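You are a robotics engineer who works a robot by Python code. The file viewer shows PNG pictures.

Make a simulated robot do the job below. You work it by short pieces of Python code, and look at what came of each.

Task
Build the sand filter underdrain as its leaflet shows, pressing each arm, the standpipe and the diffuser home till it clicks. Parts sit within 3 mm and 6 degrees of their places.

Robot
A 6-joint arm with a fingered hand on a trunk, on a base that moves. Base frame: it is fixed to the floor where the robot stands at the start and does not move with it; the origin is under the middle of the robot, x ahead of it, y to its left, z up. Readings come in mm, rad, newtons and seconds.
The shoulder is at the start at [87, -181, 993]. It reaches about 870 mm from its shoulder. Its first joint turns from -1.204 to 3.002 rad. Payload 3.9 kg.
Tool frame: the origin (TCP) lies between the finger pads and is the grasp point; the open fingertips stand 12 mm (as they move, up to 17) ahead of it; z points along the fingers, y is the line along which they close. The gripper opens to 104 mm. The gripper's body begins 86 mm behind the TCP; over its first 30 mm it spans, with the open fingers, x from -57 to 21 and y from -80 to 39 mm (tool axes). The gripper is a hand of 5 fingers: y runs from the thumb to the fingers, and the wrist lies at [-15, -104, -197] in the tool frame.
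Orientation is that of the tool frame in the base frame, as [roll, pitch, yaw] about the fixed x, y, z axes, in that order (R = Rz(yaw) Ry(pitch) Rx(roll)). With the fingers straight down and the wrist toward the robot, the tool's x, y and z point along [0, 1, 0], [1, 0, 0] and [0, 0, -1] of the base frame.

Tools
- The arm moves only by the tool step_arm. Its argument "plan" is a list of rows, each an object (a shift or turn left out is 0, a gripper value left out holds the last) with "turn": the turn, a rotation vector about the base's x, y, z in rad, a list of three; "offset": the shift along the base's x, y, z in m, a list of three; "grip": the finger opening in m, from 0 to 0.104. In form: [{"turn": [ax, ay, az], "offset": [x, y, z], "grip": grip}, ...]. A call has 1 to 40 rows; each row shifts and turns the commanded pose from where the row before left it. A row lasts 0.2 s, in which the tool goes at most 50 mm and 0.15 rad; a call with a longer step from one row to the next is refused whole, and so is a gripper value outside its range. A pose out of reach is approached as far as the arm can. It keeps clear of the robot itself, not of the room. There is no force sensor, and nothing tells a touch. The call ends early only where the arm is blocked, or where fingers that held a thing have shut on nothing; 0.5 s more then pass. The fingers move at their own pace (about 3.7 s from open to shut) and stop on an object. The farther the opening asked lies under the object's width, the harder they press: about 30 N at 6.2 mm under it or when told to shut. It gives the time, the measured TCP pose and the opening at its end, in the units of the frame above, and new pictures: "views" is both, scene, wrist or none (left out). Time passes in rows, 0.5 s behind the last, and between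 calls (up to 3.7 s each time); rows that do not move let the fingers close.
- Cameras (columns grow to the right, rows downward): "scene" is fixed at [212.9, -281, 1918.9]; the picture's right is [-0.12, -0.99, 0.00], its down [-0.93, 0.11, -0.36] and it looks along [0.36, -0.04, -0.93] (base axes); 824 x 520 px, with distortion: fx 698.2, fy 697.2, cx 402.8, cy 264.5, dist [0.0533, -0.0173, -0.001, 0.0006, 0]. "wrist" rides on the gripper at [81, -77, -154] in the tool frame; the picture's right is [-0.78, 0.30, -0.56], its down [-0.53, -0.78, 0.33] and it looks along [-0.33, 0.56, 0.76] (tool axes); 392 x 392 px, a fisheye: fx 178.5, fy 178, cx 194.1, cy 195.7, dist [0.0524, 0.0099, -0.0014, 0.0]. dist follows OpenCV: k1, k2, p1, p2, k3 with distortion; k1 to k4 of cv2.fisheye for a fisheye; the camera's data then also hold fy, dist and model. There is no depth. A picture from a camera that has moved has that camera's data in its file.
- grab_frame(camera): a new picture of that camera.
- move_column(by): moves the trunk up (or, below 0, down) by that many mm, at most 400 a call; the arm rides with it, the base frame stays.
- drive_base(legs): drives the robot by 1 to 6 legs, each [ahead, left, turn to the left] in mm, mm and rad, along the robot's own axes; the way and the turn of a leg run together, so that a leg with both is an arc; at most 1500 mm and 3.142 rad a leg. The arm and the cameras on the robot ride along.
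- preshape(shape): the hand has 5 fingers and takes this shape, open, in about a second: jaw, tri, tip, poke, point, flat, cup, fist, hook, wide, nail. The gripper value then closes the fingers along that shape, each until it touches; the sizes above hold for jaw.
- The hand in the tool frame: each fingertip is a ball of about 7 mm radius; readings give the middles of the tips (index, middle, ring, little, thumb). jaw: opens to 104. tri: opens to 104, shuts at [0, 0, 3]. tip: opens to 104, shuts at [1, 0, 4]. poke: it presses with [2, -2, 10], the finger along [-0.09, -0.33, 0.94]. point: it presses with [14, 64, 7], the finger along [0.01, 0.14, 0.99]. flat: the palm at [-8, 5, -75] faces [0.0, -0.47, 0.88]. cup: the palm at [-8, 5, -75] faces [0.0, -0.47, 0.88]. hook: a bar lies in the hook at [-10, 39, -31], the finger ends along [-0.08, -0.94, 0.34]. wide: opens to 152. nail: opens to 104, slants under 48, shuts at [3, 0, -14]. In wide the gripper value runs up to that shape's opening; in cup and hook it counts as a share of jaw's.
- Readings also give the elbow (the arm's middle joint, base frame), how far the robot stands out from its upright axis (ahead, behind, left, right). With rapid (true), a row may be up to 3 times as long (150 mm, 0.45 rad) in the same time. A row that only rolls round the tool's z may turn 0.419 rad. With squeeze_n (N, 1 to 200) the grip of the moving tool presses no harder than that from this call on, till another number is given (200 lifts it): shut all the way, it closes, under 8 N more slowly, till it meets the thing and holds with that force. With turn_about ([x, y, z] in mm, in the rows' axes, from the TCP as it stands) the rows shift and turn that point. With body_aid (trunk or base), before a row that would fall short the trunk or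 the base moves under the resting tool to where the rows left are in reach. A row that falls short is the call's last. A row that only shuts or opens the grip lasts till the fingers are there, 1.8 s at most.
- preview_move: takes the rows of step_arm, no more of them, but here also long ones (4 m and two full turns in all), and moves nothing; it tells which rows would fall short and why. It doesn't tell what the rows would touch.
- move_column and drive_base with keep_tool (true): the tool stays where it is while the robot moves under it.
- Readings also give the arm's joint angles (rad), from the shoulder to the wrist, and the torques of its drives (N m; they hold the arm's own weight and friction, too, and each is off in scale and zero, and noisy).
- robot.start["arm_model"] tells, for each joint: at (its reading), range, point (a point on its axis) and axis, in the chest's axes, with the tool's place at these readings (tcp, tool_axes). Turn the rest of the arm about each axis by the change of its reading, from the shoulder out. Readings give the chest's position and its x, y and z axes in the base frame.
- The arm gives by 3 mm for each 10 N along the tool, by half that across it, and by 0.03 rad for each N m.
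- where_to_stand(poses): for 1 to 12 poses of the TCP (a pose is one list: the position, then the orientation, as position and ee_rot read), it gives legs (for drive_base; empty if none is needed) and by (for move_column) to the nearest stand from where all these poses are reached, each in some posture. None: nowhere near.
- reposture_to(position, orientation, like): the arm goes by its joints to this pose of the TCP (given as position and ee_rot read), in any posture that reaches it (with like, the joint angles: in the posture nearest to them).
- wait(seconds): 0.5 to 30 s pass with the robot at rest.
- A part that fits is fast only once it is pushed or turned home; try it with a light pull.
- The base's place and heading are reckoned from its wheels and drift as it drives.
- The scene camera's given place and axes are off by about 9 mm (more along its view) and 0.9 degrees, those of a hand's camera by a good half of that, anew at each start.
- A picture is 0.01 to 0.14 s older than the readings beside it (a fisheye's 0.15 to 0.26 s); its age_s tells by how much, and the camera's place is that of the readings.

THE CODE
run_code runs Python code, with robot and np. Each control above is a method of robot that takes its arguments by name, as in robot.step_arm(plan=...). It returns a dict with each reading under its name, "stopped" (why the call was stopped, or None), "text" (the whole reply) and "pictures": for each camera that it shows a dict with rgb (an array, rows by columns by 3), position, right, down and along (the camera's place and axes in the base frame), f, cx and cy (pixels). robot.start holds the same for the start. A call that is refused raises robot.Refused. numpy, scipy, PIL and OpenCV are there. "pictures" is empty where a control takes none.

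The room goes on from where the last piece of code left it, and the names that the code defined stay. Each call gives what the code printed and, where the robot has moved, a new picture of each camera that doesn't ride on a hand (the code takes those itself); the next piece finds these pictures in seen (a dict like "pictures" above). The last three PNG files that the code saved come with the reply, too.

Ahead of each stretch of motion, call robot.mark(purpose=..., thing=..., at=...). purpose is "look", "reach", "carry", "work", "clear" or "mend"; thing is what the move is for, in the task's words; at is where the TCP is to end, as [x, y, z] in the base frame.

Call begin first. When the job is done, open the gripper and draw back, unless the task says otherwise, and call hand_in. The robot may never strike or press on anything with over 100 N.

Request:
begin()

```text
The code runs in /workdir/runs/start0.
time_s: 0.0
position: [295.7, -414.8, 1121.4]
ee_rot: [-3.14, 0.001, 1.57]
grip_width: 103.8
shape: jaw
fingertips: [[6.2, 57.9, 2.9], [-10.8, 58.7, 4.5], [-27.9, 58.8, -0.3], [-42.7, 57.1, -19.3], [-0.2, -58.5, 2.2]]
joint angles: [1.325, 2.021, 0.0, 2.082, 2.136, -1.698, 0.457]
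joint torques: [0.34, 6.2, 0.31, -2.77, -0.88, 0.77, 0.0]
elbow: [-21.3, -480.1, 1094.7]
trunk travel left (down, up): [-119.0, 339.0]
robot x, y, heading: [-1.1, -1.0, -0.004]
stands out: [372.0, 284.0, 284.0, 561.0]
chest position: [48.9, -3.6, 1003.8]
chest axes: [[0.9558, 0.0011, -0.2941], [0.0, 1.0, 0.0038], [0.2941, -0.0036, 0.9558]]
at 0 s; pictures: scene
```

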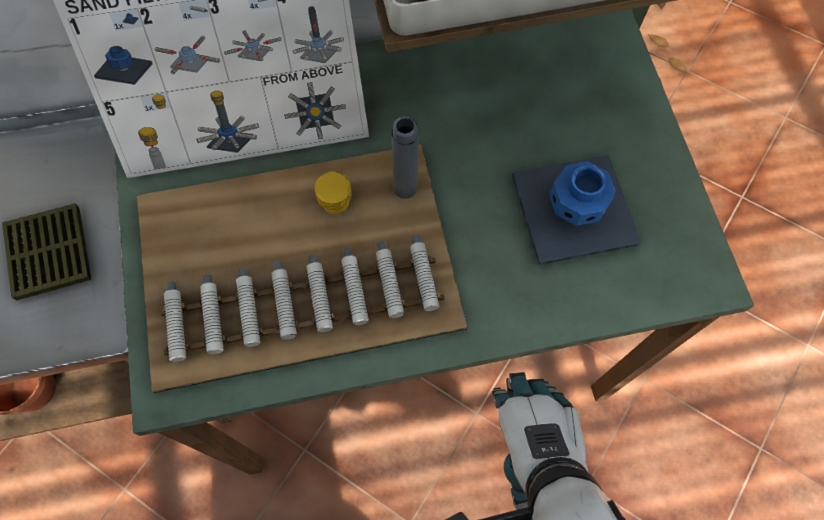

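```python
import cv2, json
from PIL import Image
print({k:(v if k not in('pictures','text') else None) for k,v in robot.start.items()})
p=robot.start['pictures']['scene']
print({k:v for k,v in p.items() if k!='rgb'})
def crop(rgb,x0,y0,x1,y1,s,name):
    im=Image.fromarray(rgb[y0:y1,x0:x1]).resize(((x1-x0)*s,(y1-y0)*s),Image.LANCZOS); im.save(name)
crop(p['rgb'],50,0,390,190,4,'leaf.png')
crop(p['rgb'],490,130,660,280,7,'hub.png')
w=robot.grab_frame(camera='wrist')
print(w.keys())
w=w['pictures']['wrist']
print({k:v for k,v in w.items() if k!='rgb'})
crop(w['rgb'],0,0,392,392,3,'w.png')
```

```text
{'stopped': None, 'text': None, 'time_s': 0.0, 'position': [295.7, -414.8, 1121.4], 'ee_rot': [-3.14, 0.001, 1.57], 'grip_width': 103.8, 'shape': 'jaw', 'fingertips': [[6.2, 57.9, 2.9], [-10.8, 58.7, 4.5], [-27.9, 58.8, -0.3], [-42.7, 57.1, -19.3], [-0.2, -58.5, 2.2]], 'joint angles': [1.325, 2.021, 0.0, 2.082, 2.136, -1.698, 0.457], 'joint torques': [0.34, 6.2, 0.31, -2.77, -0.88, 0.77, 0.0], 'elbow': [-21.3, -480.1, 1094.7], 'trunk travel left (down, up)': [-119.0, 339.0], 'robot x, y, heading': [-1.1, -1.0, -0.004], 'stands out': [372.0, 284.0, 284.0, 561.0], 'chest position': [48.9, -3.6, 1003.8], 'chest axes': [[0.9558, 0.0011, -0.2941], [0.0, 1.0, 0.0038], [0.2941, -0.0036, 0.9558]], 'pictures': None, 'arm_model': {'at': [1.32436, 2.02161, 0.0, 2.08165, 2.13663, -1.69803, 0.45763], 'range': [[-1.15192, 2.96706], [-0.40143, 2.56563], [0.0, 0.0], [0.03491, 2.51327], [-2.86234, 2.86234], [-2.00713, 2.00713], [-3.00197, 3.00197]], 'point': [[38.6, -107.8, 1.2], [38.5, -177.5, 1.5], [-3.6, -266.8, 12.3], [-94.4, -475.0, 66.5], [-61.3, -455.5, 160.4], [40.9, -419.6, 346.3], [85.5, -419.9, 314.1]], 'axis': [[-0.0011, -1.0, 0.0036], [-0.243, -0.0032, -0.97], [0.0, 0.0, 0.0], [-0.8726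, 0.4375, 0.2171], [0.4191, 0.4425, 0.7928], [0.2561, -0.8954, 0.3643], [0.8108, -0.0062, -0.5853]], 'slides': [False, False, False, False, False, False, False], 'tcp': [199.0, -406.1, 188.6], 'tool_axes': [[0.0027, 1.0, -0.0068], [0.9554, -0.0006, 0.2953], [0.2953, -0.0073, -0.9554]]}}
{'position': array([ 212.9, -281. , 1918.9]), 'right': array([-0.1205, -0.9927,  0.    ]), 'down': array([-0.9253,  0.1123, -0.3623]), 'along': array([ 0.3596, -0.0437, -0.9321]), 'f': 698.2, 'cx': 402.8, 'cy': 264.5, 'fy': 697.2, 'dist': array([ 0.0533, -0.0173, -0.001 ,  0.0006,  0.    ]), 'model': 'radial', 'age_s': 0.099}
dict_keys(['stopped', 'text', 'taken', 'pictures'])
{'position': array([ 218.6, -333.8, 1275.2]), 'right': array([ 0.2957, -0.7757,  0.5575]), 'down': array([-0.777 , -0.5349, -0.3322]), 'along': array([ 0.5559, -0.3349, -0.7608]), 'f': 178.5, 'cx': 194.1, 'cy': 195.7, 'fy': 178.0, 'dist': array([ 0.0524,  0.0099, -0.0014,  0.    ]), 'model': 'fisheye', 'age_s': 0.222}
at 0 s; pictures: leaf.png, hub.png, w.png
```

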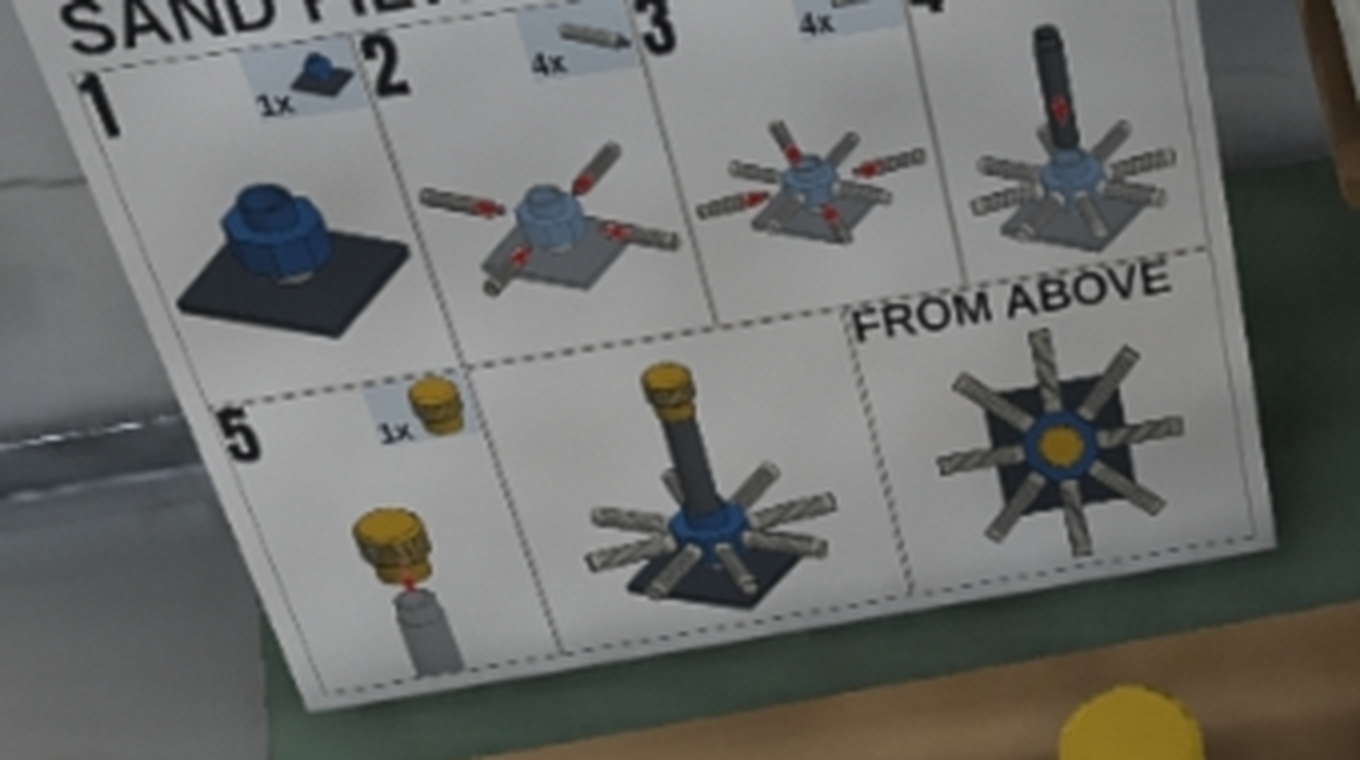

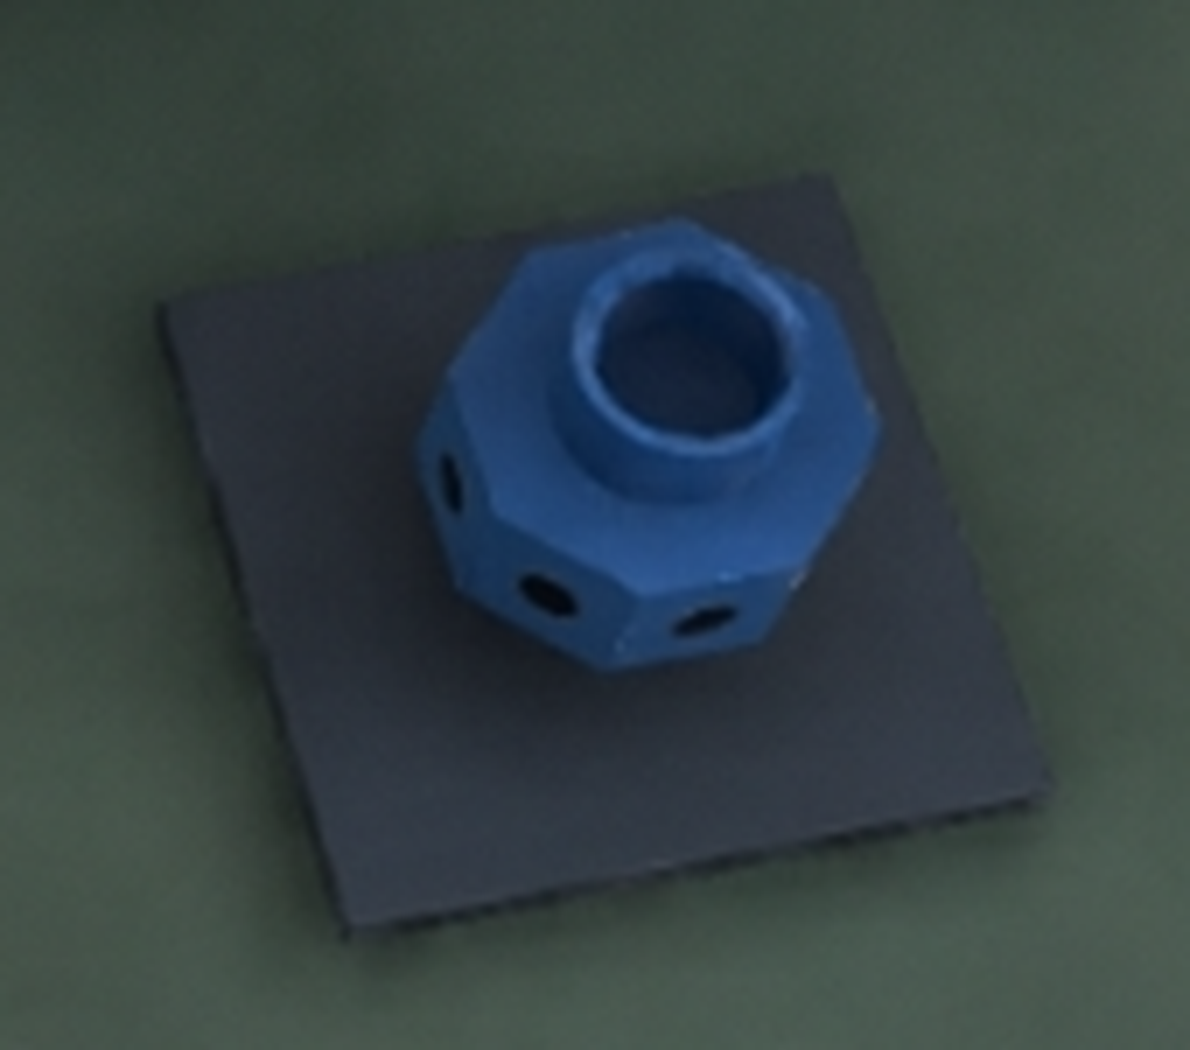

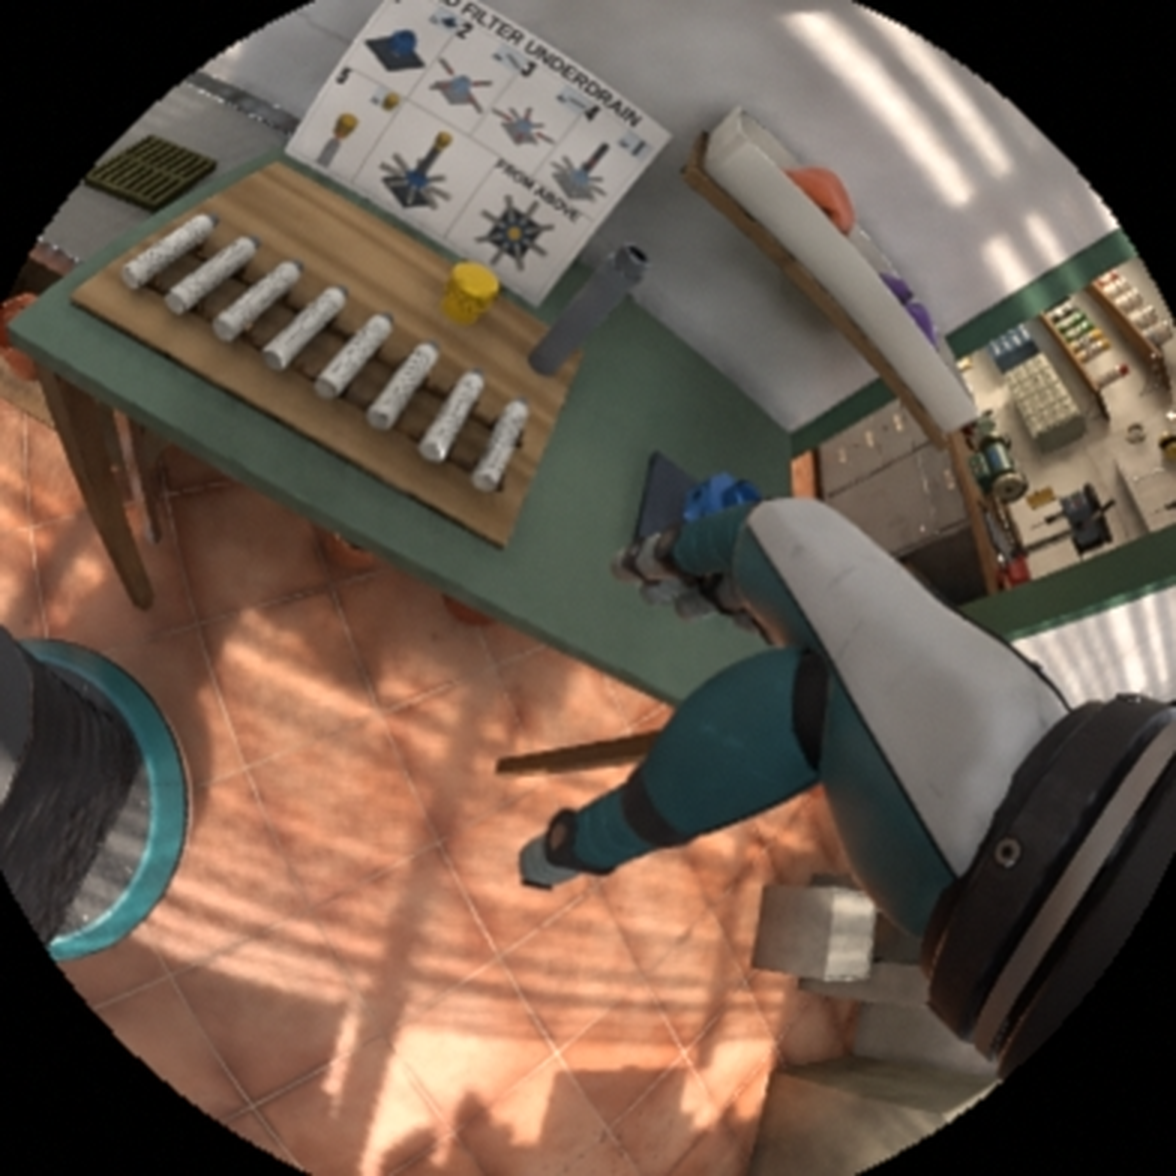

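```python
from scipy.spatial.transform import Rotation as Rot
def camR(c): return np.array([c['right'],c['down'],c['along']]).T
def K(c): return np.array([[c['f'],0,c['cx']],[0,c['fy'],c['cy']],[0,0,1.]])
def ray(c,uv):
    uv=np.array(uv,float).reshape(-1,1,2)
    if c['model']=='fisheye': n=cv2.fisheye.undistortPoints(uv,K(c),np.array(c['dist'],float))
    else: n=cv2.undistortPoints(uv,K(c),np.array(c['dist'],float))
    n=n.reshape(-1,2); d=np.c_[n,np.ones(len(n))]@camR(c).T
    d/=np.linalg.norm(d,axis=1)[:,None]
    return d[0] if len(d)==1 else d
def proj(c,P):
    P=np.array(P,float).reshape(-1,3); q=(P-c['position'])@camR(c)
    if c['model']=='fisheye':
        r=np.hypot(q[:,0],q[:,1]); th=np.arctan2(r,q[:,2]); k=c['dist']
        td=th*(1+k[0]*th**2+k[1]*th**4+k[2]*th**6+k[3]*th**8)
        uv=np.c_[c['f']*td*q[:,0]/r+c['cx'],c['fy']*td*q[:,1]/r+c['cy']]
    else:
        x=q[:,0]/q[:,2]; y=q[:,1]/q[:,2]; r2=x*x+y*y; k1,k2,p1,p2,k3=c['dist']
        g=1+k1*r2+k2*r2**2+k3*r2**3
        uv=np.c_[c['f']*(x*g+2*p1*x*y+p2*(r2+2*x*x))+c['cx'],c['fy']*(y*g+p1*(r2+2*y*y)+2*p2*x*y)+c['cy']]
    return uv[0] if len(uv)==1 else uv
def onz(c,uv,z):
    d=np.atleast_2d(ray(c,uv)); t=(z-c['position'][2])/d[:,2]; P=c['position']+d*t[:,None]
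    return P[0] if len(P)==1 else P
def tri(obs):
    A=np.zeros((3,3));b=np.zeros(3)
    for c,uv in obs:
        d=ray(c,uv); M=np.eye(3)-np.outer(d,d); A+=M; b+=M@c['position']
    P=np.linalg.solve(A,b)
    return P,[np.round(proj(c,P)-uv,1) for c,uv in obs]
np.set_printoptions(precision=3,suppress=True,linewidth=150)
def avg(cam,n=8):
    fr=[robot.grab_frame(camera=cam)['pictures'][cam] for i in range(n)]
    c=dict(fr[-1]); st=np.array([f['rgb'] for f in fr]).astype(float)
    c['rgbf']=st.mean(0); c['rgb']=np.clip(np.round(st.mean(0)),0,255).astype(np.uint8); c['sd']=st.std(0).mean()
    return c
S0=avg('scene',10); W0=avg('wrist',10)
print(S0['sd'],W0['sd'])
crop(S0['rgb'],140,0,290,100,9,'leaf.png')
crop(S0['rgb'],150,220,460,380,5,'arms.png')
crop(S0['rgb'],300,100,440,230,8,'pipe.png')
```

```text
0.7209073592588774 4.278987456396798
at 0 s; pictures: leaf.png, arms.png, pipe.png
```

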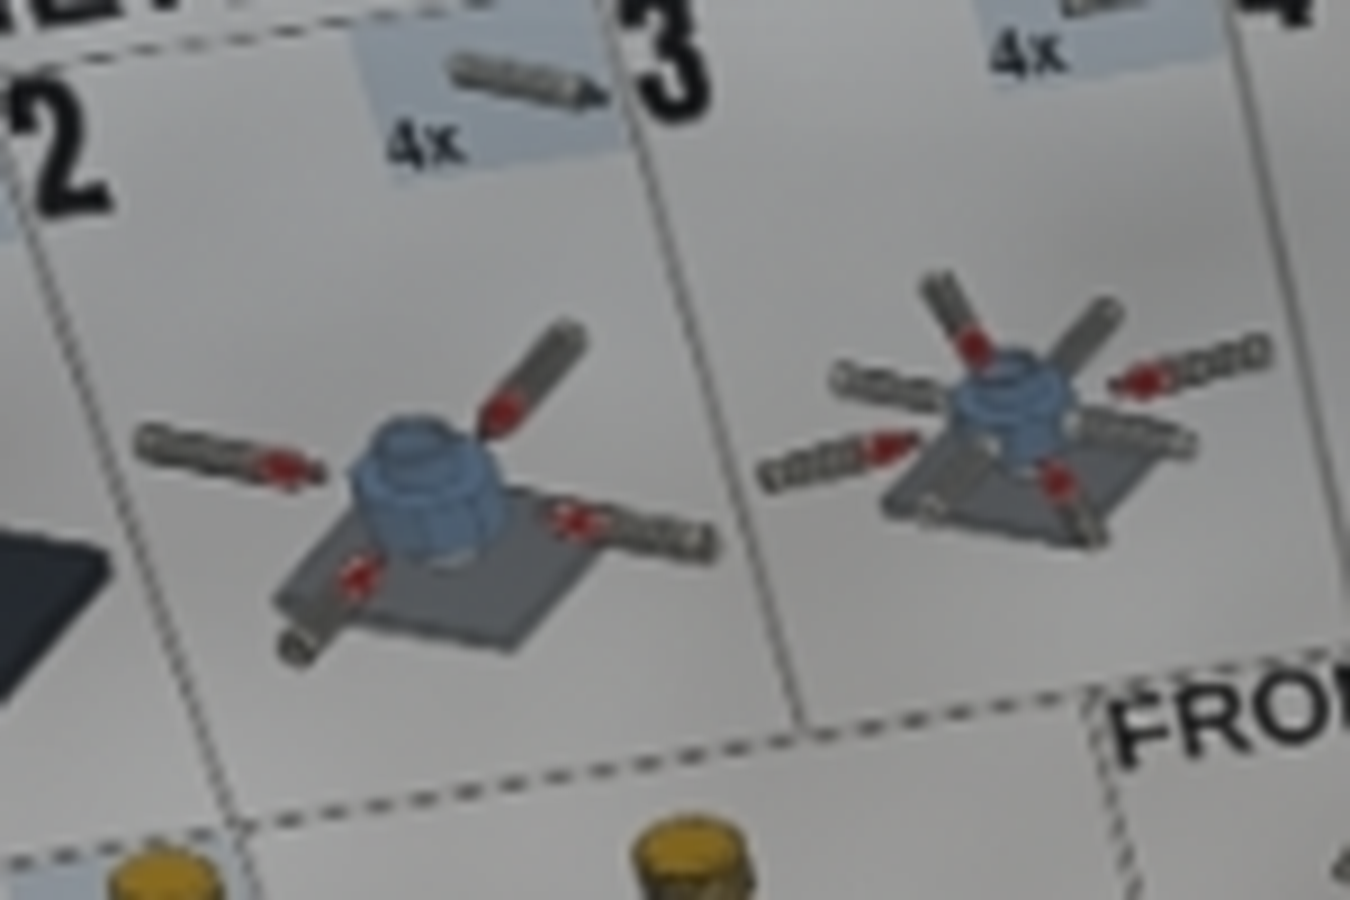

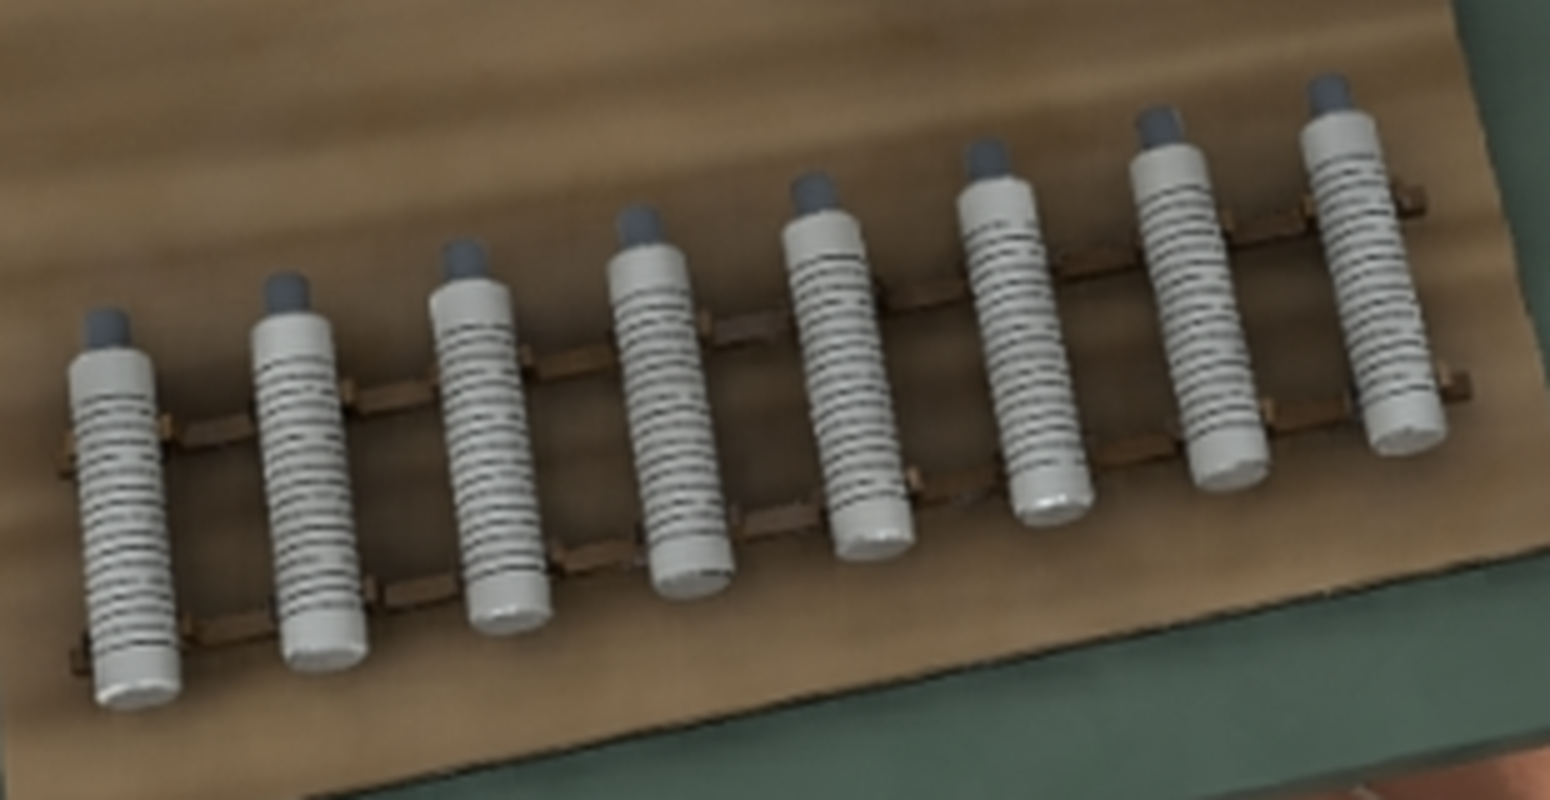

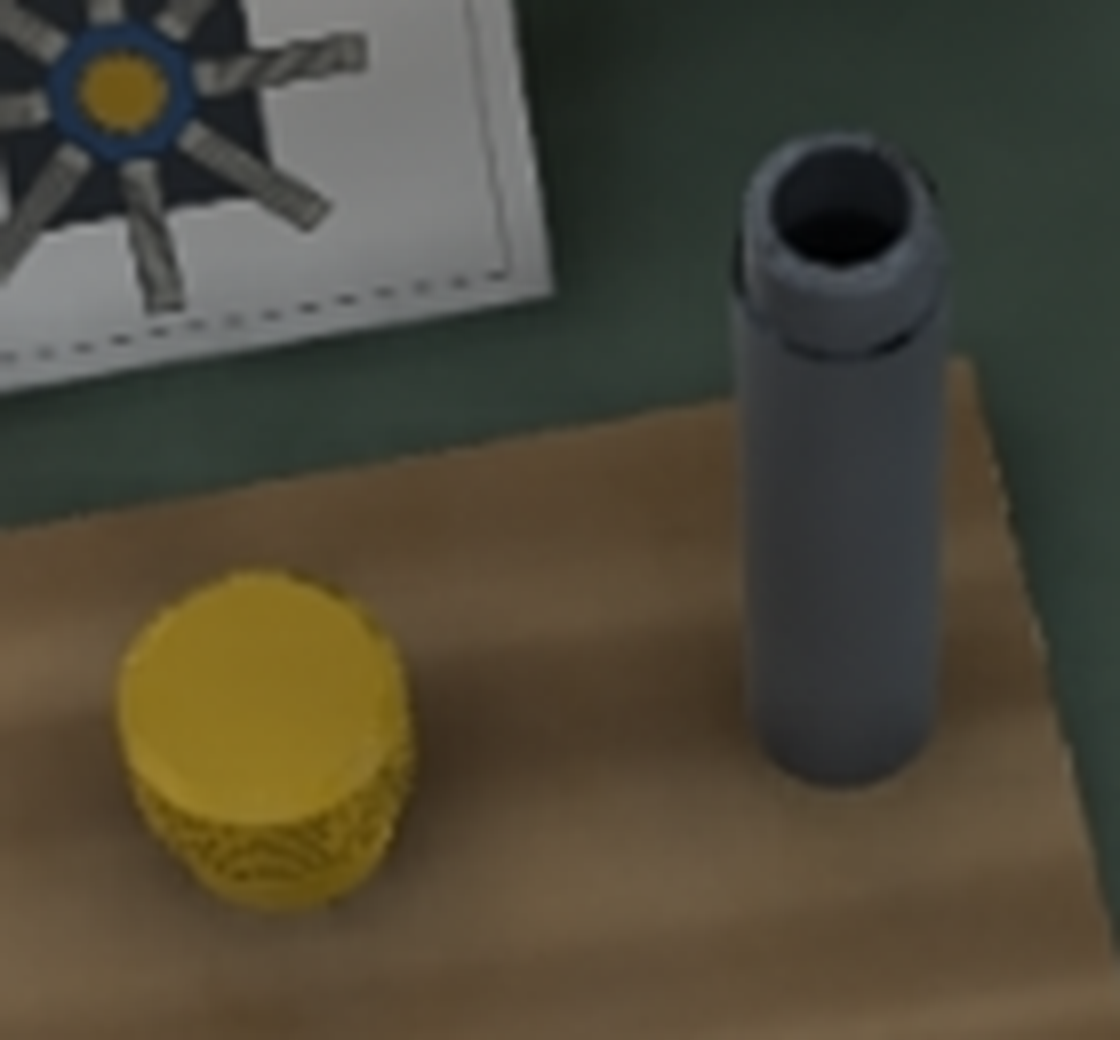

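```python
def cropg(rgb,x0,y0,x1,y1,s,name,step=10,pts=None,lines=None,gain=1.0):
    a=np.clip(rgb[y0:y1,x0:x1].astype(float)*gain,0,255).astype(np.uint8)
    im=cv2.resize(a,None,fx=s,fy=s,interpolation=cv2.INTER_CUBIC)
    f=lambda u,v:(int(round(((u-x0+.5)*s-.5)*16)),int(round(((v-y0+.5)*s-.5)*16)))
    for u in range((x0//step+1)*step,x1,step):
        X=int((u-x0+.5)*s); cv2.line(im,(X,0),(X,8),(255,255,0),1); cv2.putText(im,str(u),(X-12,20),0,.4,(255,255,0),1)
        for v in range((y0//step+1)*step,y1,step):
            cv2.circle(im,(X,int((v-y0+.5)*s)),1,(255,255,0),-1)
    for v in range((y0//step+1)*step,y1,step):
        Y=int((v-y0+.5)*s); cv2.line(im,(0,Y),(8,Y),(255,255,0),1); cv2.putText(im,str(v),(10,Y+4),0,.4,(255,255,0),1)
    if pts is not None:
        for u,v in np.atleast_2d(pts): cv2.circle(im,f(u,v),3*16,(255,0,0),1,cv2.LINE_AA,4)
    if lines is not None:
        for L in lines:
            L=np.atleast_2d(L)
            for a,b in zip(L[:-1],L[1:]): cv2.line(im,f(*a),f(*b),(255,60,60),1,cv2.LINE_AA,4)
    Image.fromarray(im).save(name)
cropg(W0['rgb'],0,40,200,200,7,'a.png')
cropg(W0['rgb'],130,60,270,200,8,'b.png')
cropg(W0['rgb'],90,0,230,110,9,'c.png',step=1000)
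```

```text
at 0 s; pictures: a.png, b.png, c.png
```

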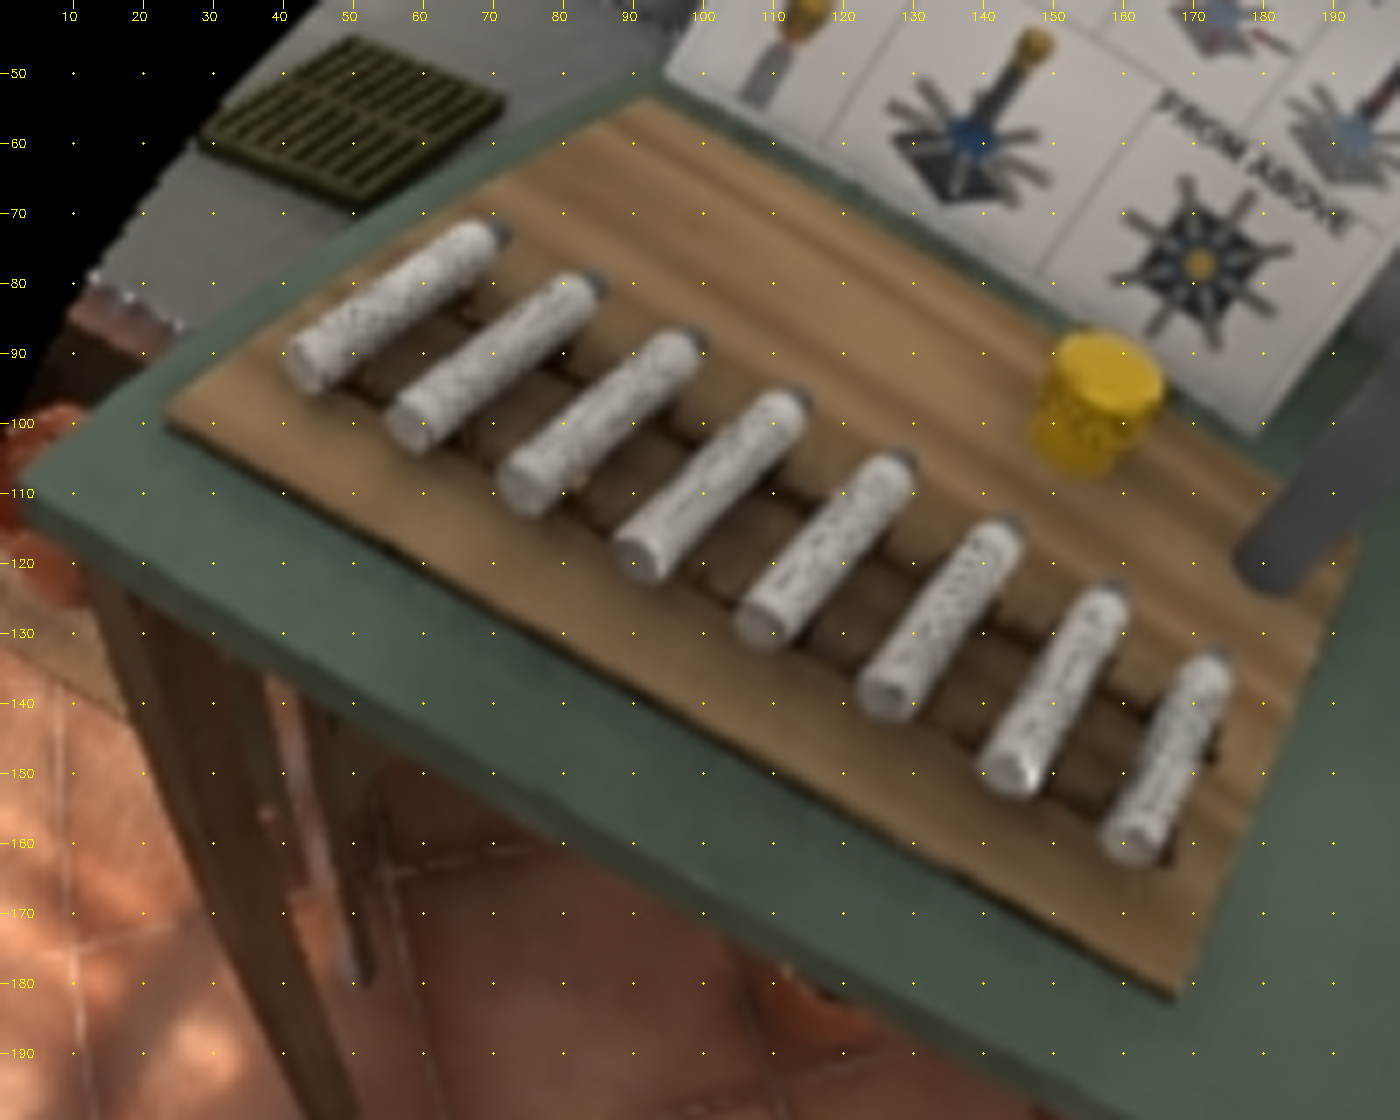

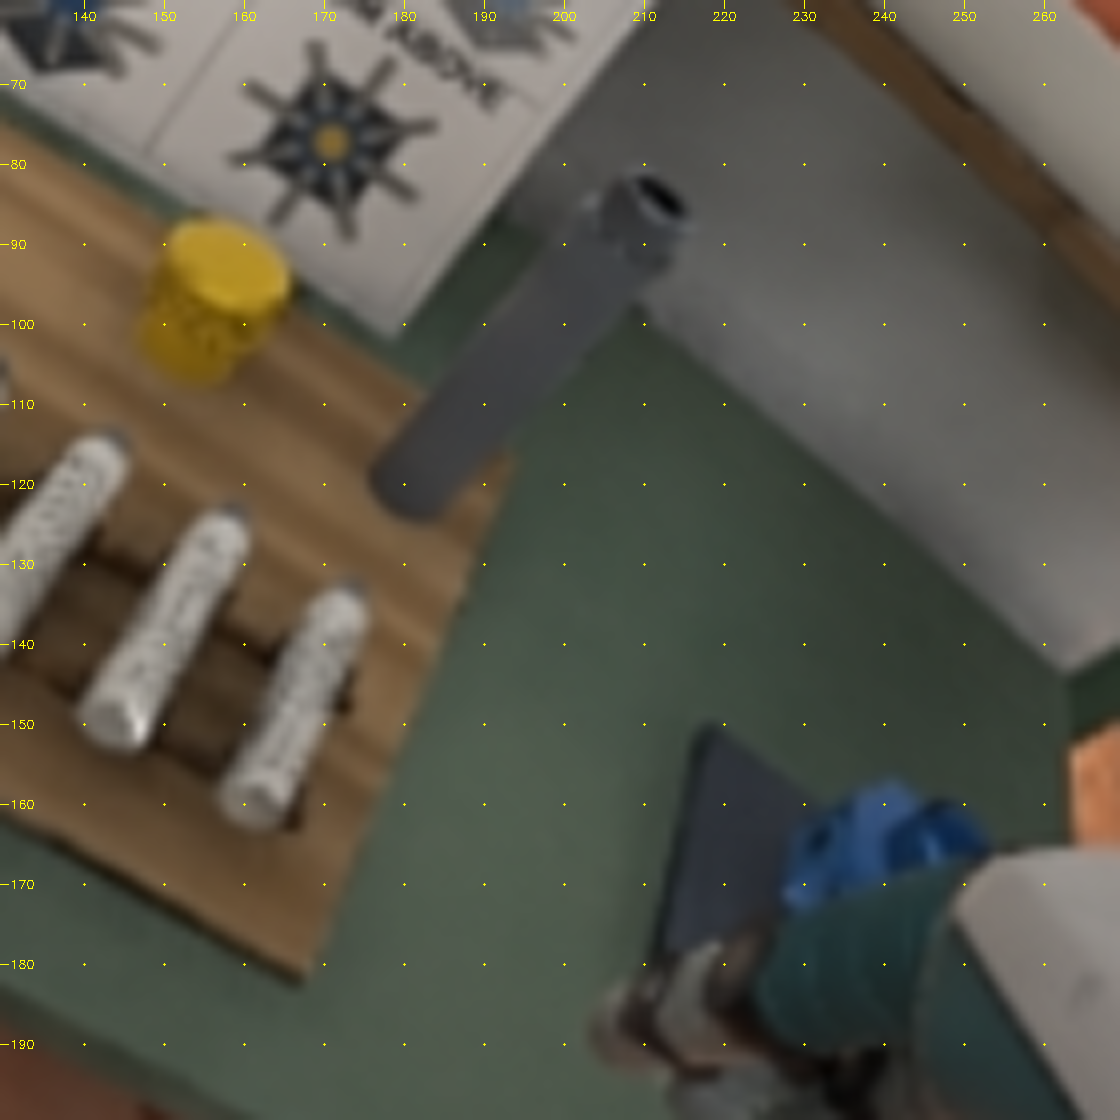

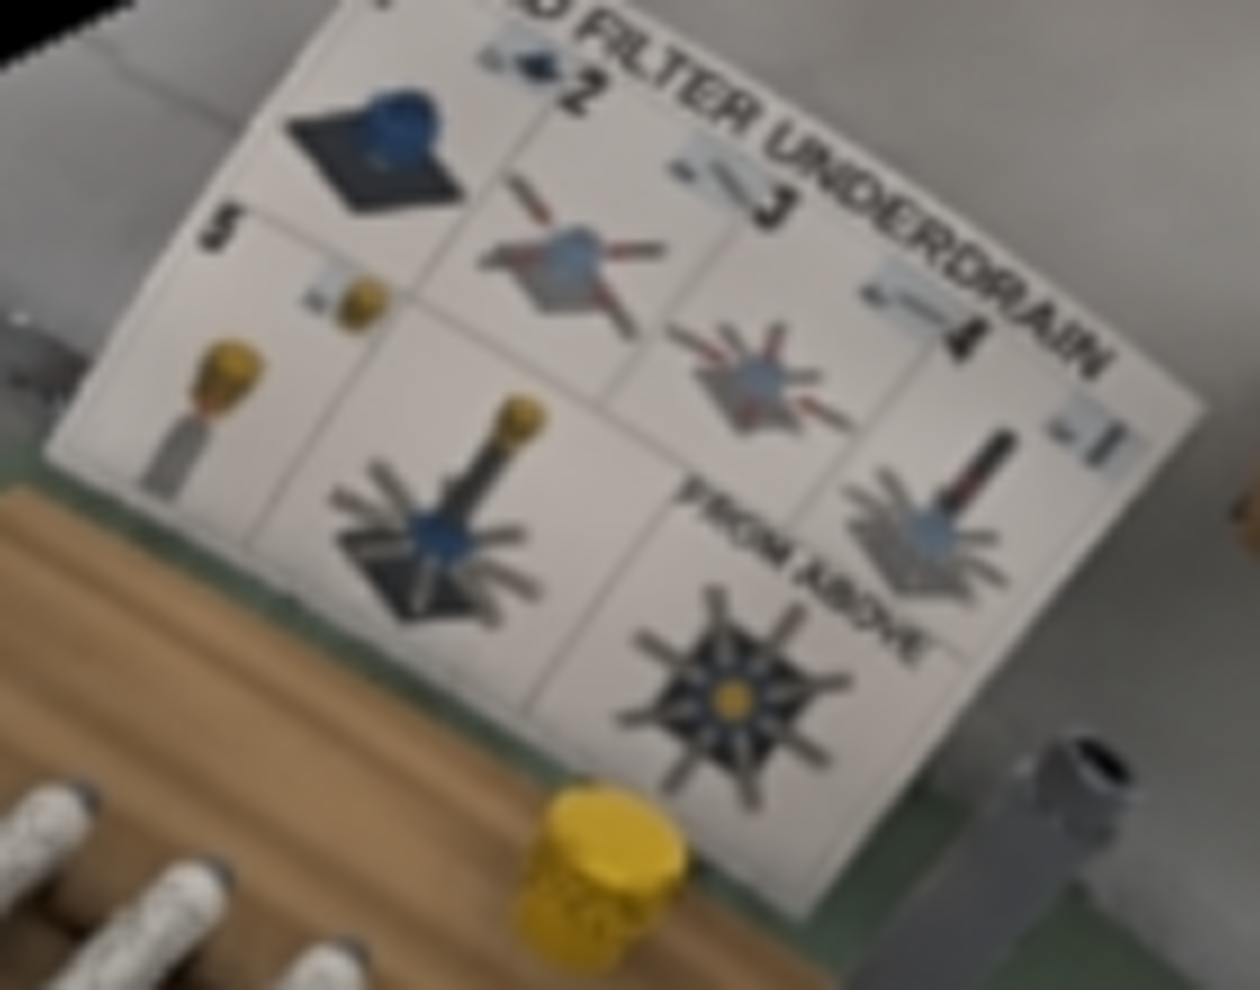

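```python
cropg(S0['rgb'],110,160,300,440,5,'a.png',gain=1.3)
cropg(S0['rgb'],290,100,480,350,6,'b.png',gain=1.3)
cropg(S0['rgb'],500,140,650,280,9,'c.png',gain=1.6)
```

```text
at 0 s; pictures: a.png, b.png, c.png
```

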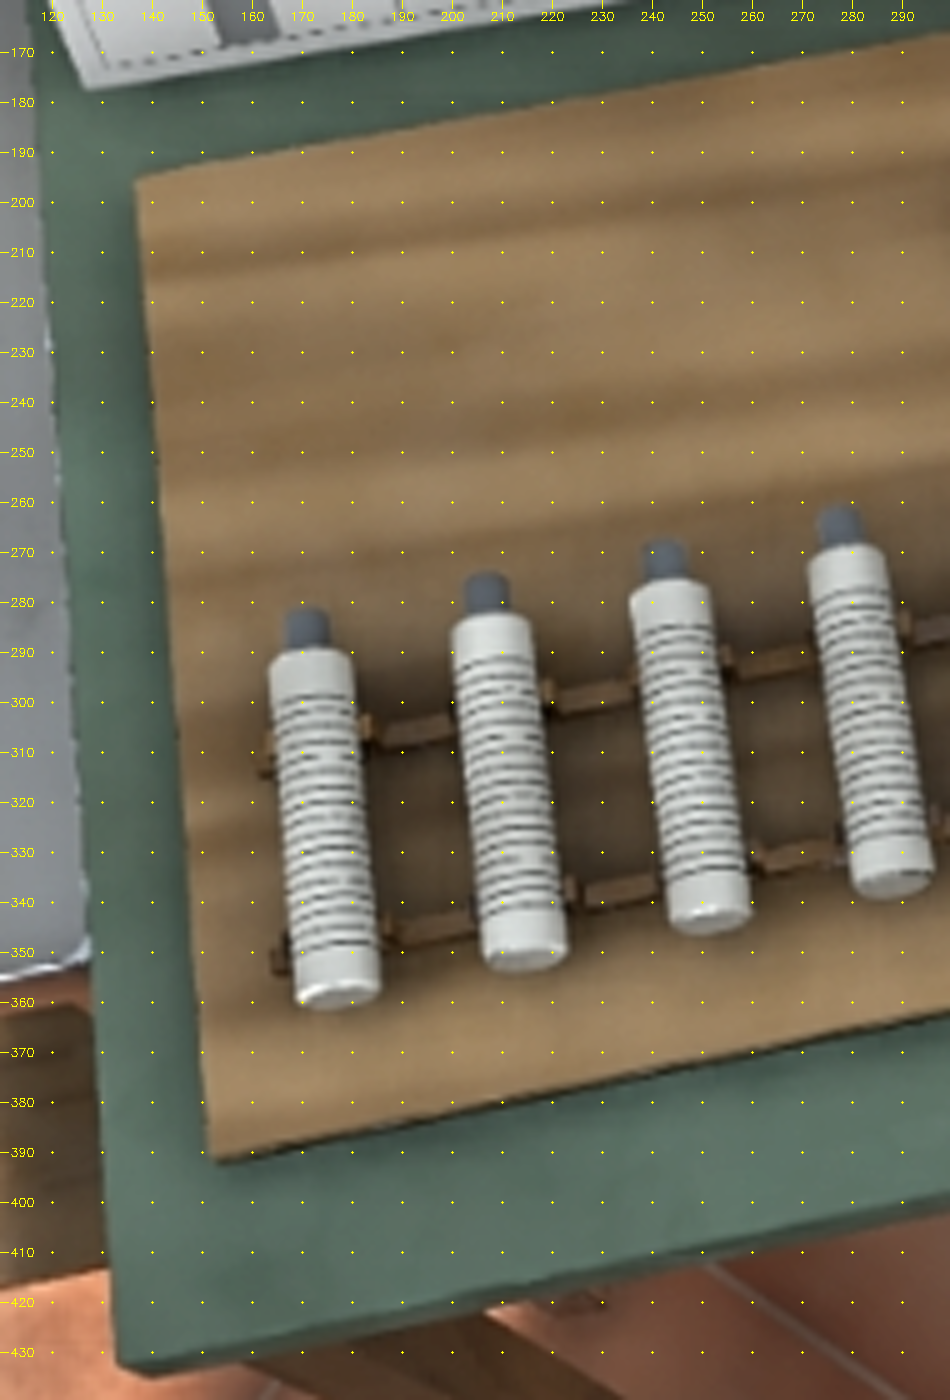

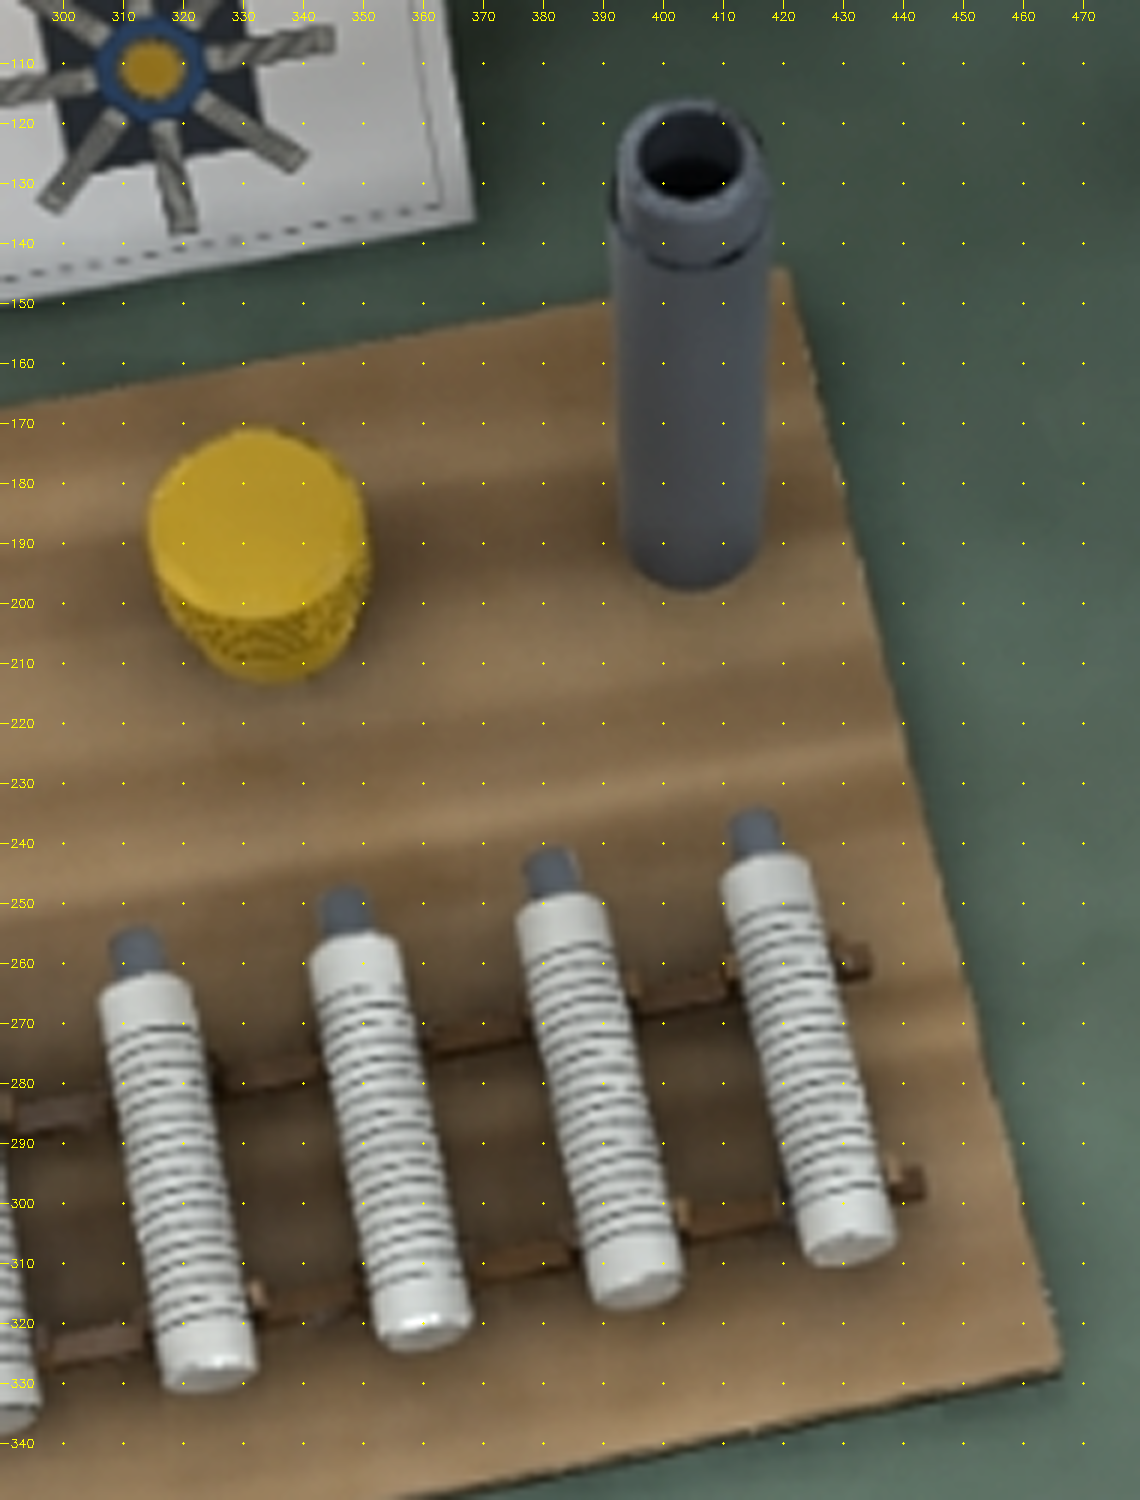

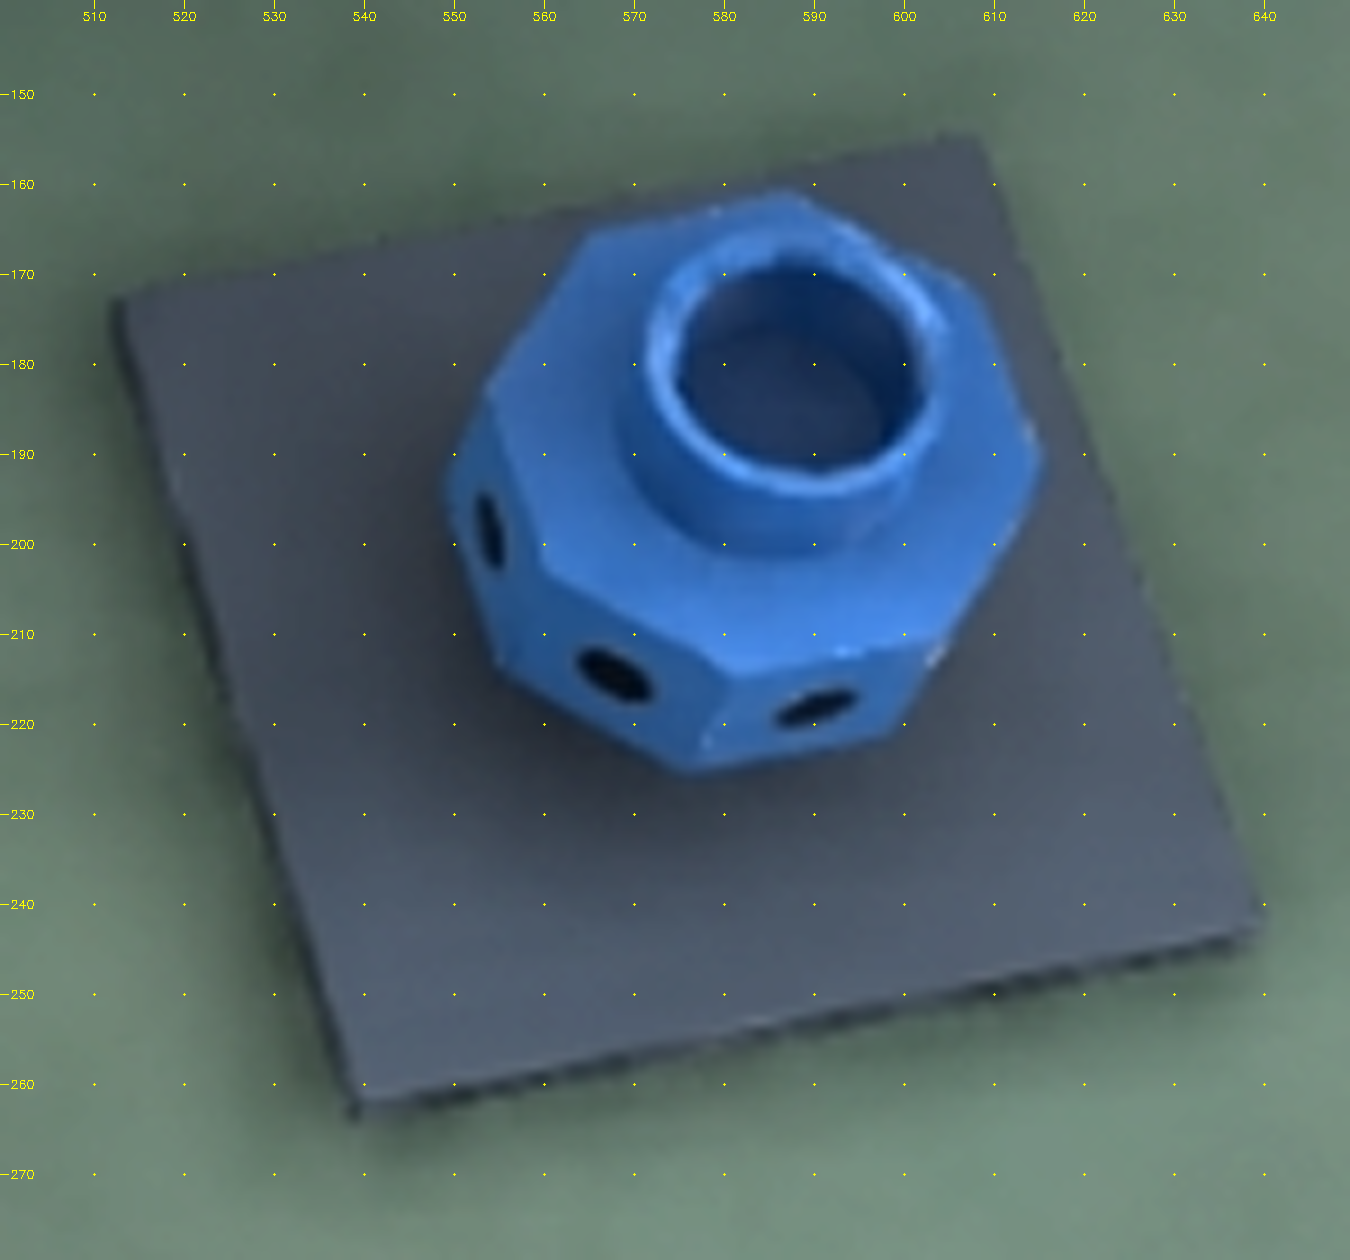

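```python
pairs={'bFL':((136.3,195.6),(91.5,53.3)),'bNL':((151.7,391.0),(23.0,98.6)),'bNR':((466.3,327.0),(168.0,181.2)),'bFR':((420.8,143.8),(194.3,117.0)),
'lL':((126.6,177.6),(94.3,50.3)),'lR':((368.8,136.3),(179.0,102.0)),'lY':((314.8,110.8),(170.9,77.2)),
'dif':((332.3,186.8),(158.0,92.6)),'pipe':((404.6,125.0),(212.0,84.2)),'pFL':((512.9,172.4),(218,150.0)),
'a8':((431.0,307.3),(161.2,160.2)),'a7':((395.5,314.3),(143.8,150.2)),'a6':((360.2,321.3),(126,139.2)),'a5':((324.4,328.3),(108.2,129)),'a4':((288,335.5),(90.8,119.3)),'a3':((251.5,343),(74.2,109.8)),'a2':((214.5,350.5),(58.2,100.8)),'a1':((177.0,358),(43.2,92.6)),
'tNL':((133,432),(2,107.5))}
for k,(a,b) in pairs.items():
    P,e=tri([(S0,np.array(a)),(W0,np.array(b))]); print(k,P.round(1),e)
```

```text
bFL [798.2  96.2 862.9] [array([ 0.9, -0.7]), array([-0.5, -0.1])]
bNL [466.8  71.8 853. ] [array([ 0.8, -1.3]), array([-0.7,  0.2])]
bNR [ 499.  -417.1  878.7] [array([1.7, 0.1]), array([-0.7, -0.6])]
bFR [ 836.4 -389.7  868.9] [array([ 1. , -0.1]), array([-0.3, -0.3])]
lL [839.6 116.3 853.6] [array([ 0.8, -0.6]), array([-0.4, -0.1])]
lR [ 868.  -303.   859.9] [array([ 1.4, -0.3]), array([-0.5, -0.3])]
lY [ 894.2 -216.2  914.5] [array([ 0.9, -0.3]), array([-0.3, -0.2])]
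dif [ 746.2 -233.   917.8] [array([ 0.8, -0.3]), array([-0.4, -0.2])]
pipe [ 759.6 -352.5 1054.9] [array([ 1.8, -0.2]), array([-0.7, -0.5])]
pFL [ 760.5 -536.2  871.3] [array([0.6, 0.1]), array([-0.2, -0.2])]
a8 [ 532.6 -367.7  894.5] [array([ 2.7, -0.2]), array([-1.3, -0.9])]
a7 [ 530.8 -312.8  888. ] [array([ 2.9, -0.8]), array([-1.5, -0.8])]
a6 [ 527.  -256.8  887.2] [array([ 2.4, -1.1]), array([-1.4, -0.5])]
a5 [ 524.3 -200.5  882.9] [array([ 2. , -1.3]), array([-1.3, -0.3])]
a4 [ 521.3 -143.3  878.2] [array([ 1.7, -1.4]), array([-1.2, -0.1])]
a3 [516.9 -86.8 876.9] [array([ 1.5, -1.6]), array([-1.2,  0. ])]
a2 [512.1 -29.9 876.1] [array([ 1.2, -1.5]), array([-1. ,  0.1])]
a1 [507.6  27.2 874.4] [array([ 1. , -1.3]), array([-0.8,  0.1])]
tNL [410.6 101.9 843.2] [array([ 0.6, -1.4]), array([-0.7,  0.3])]
at 0 s; pictures: none, as the robot has not moved
```

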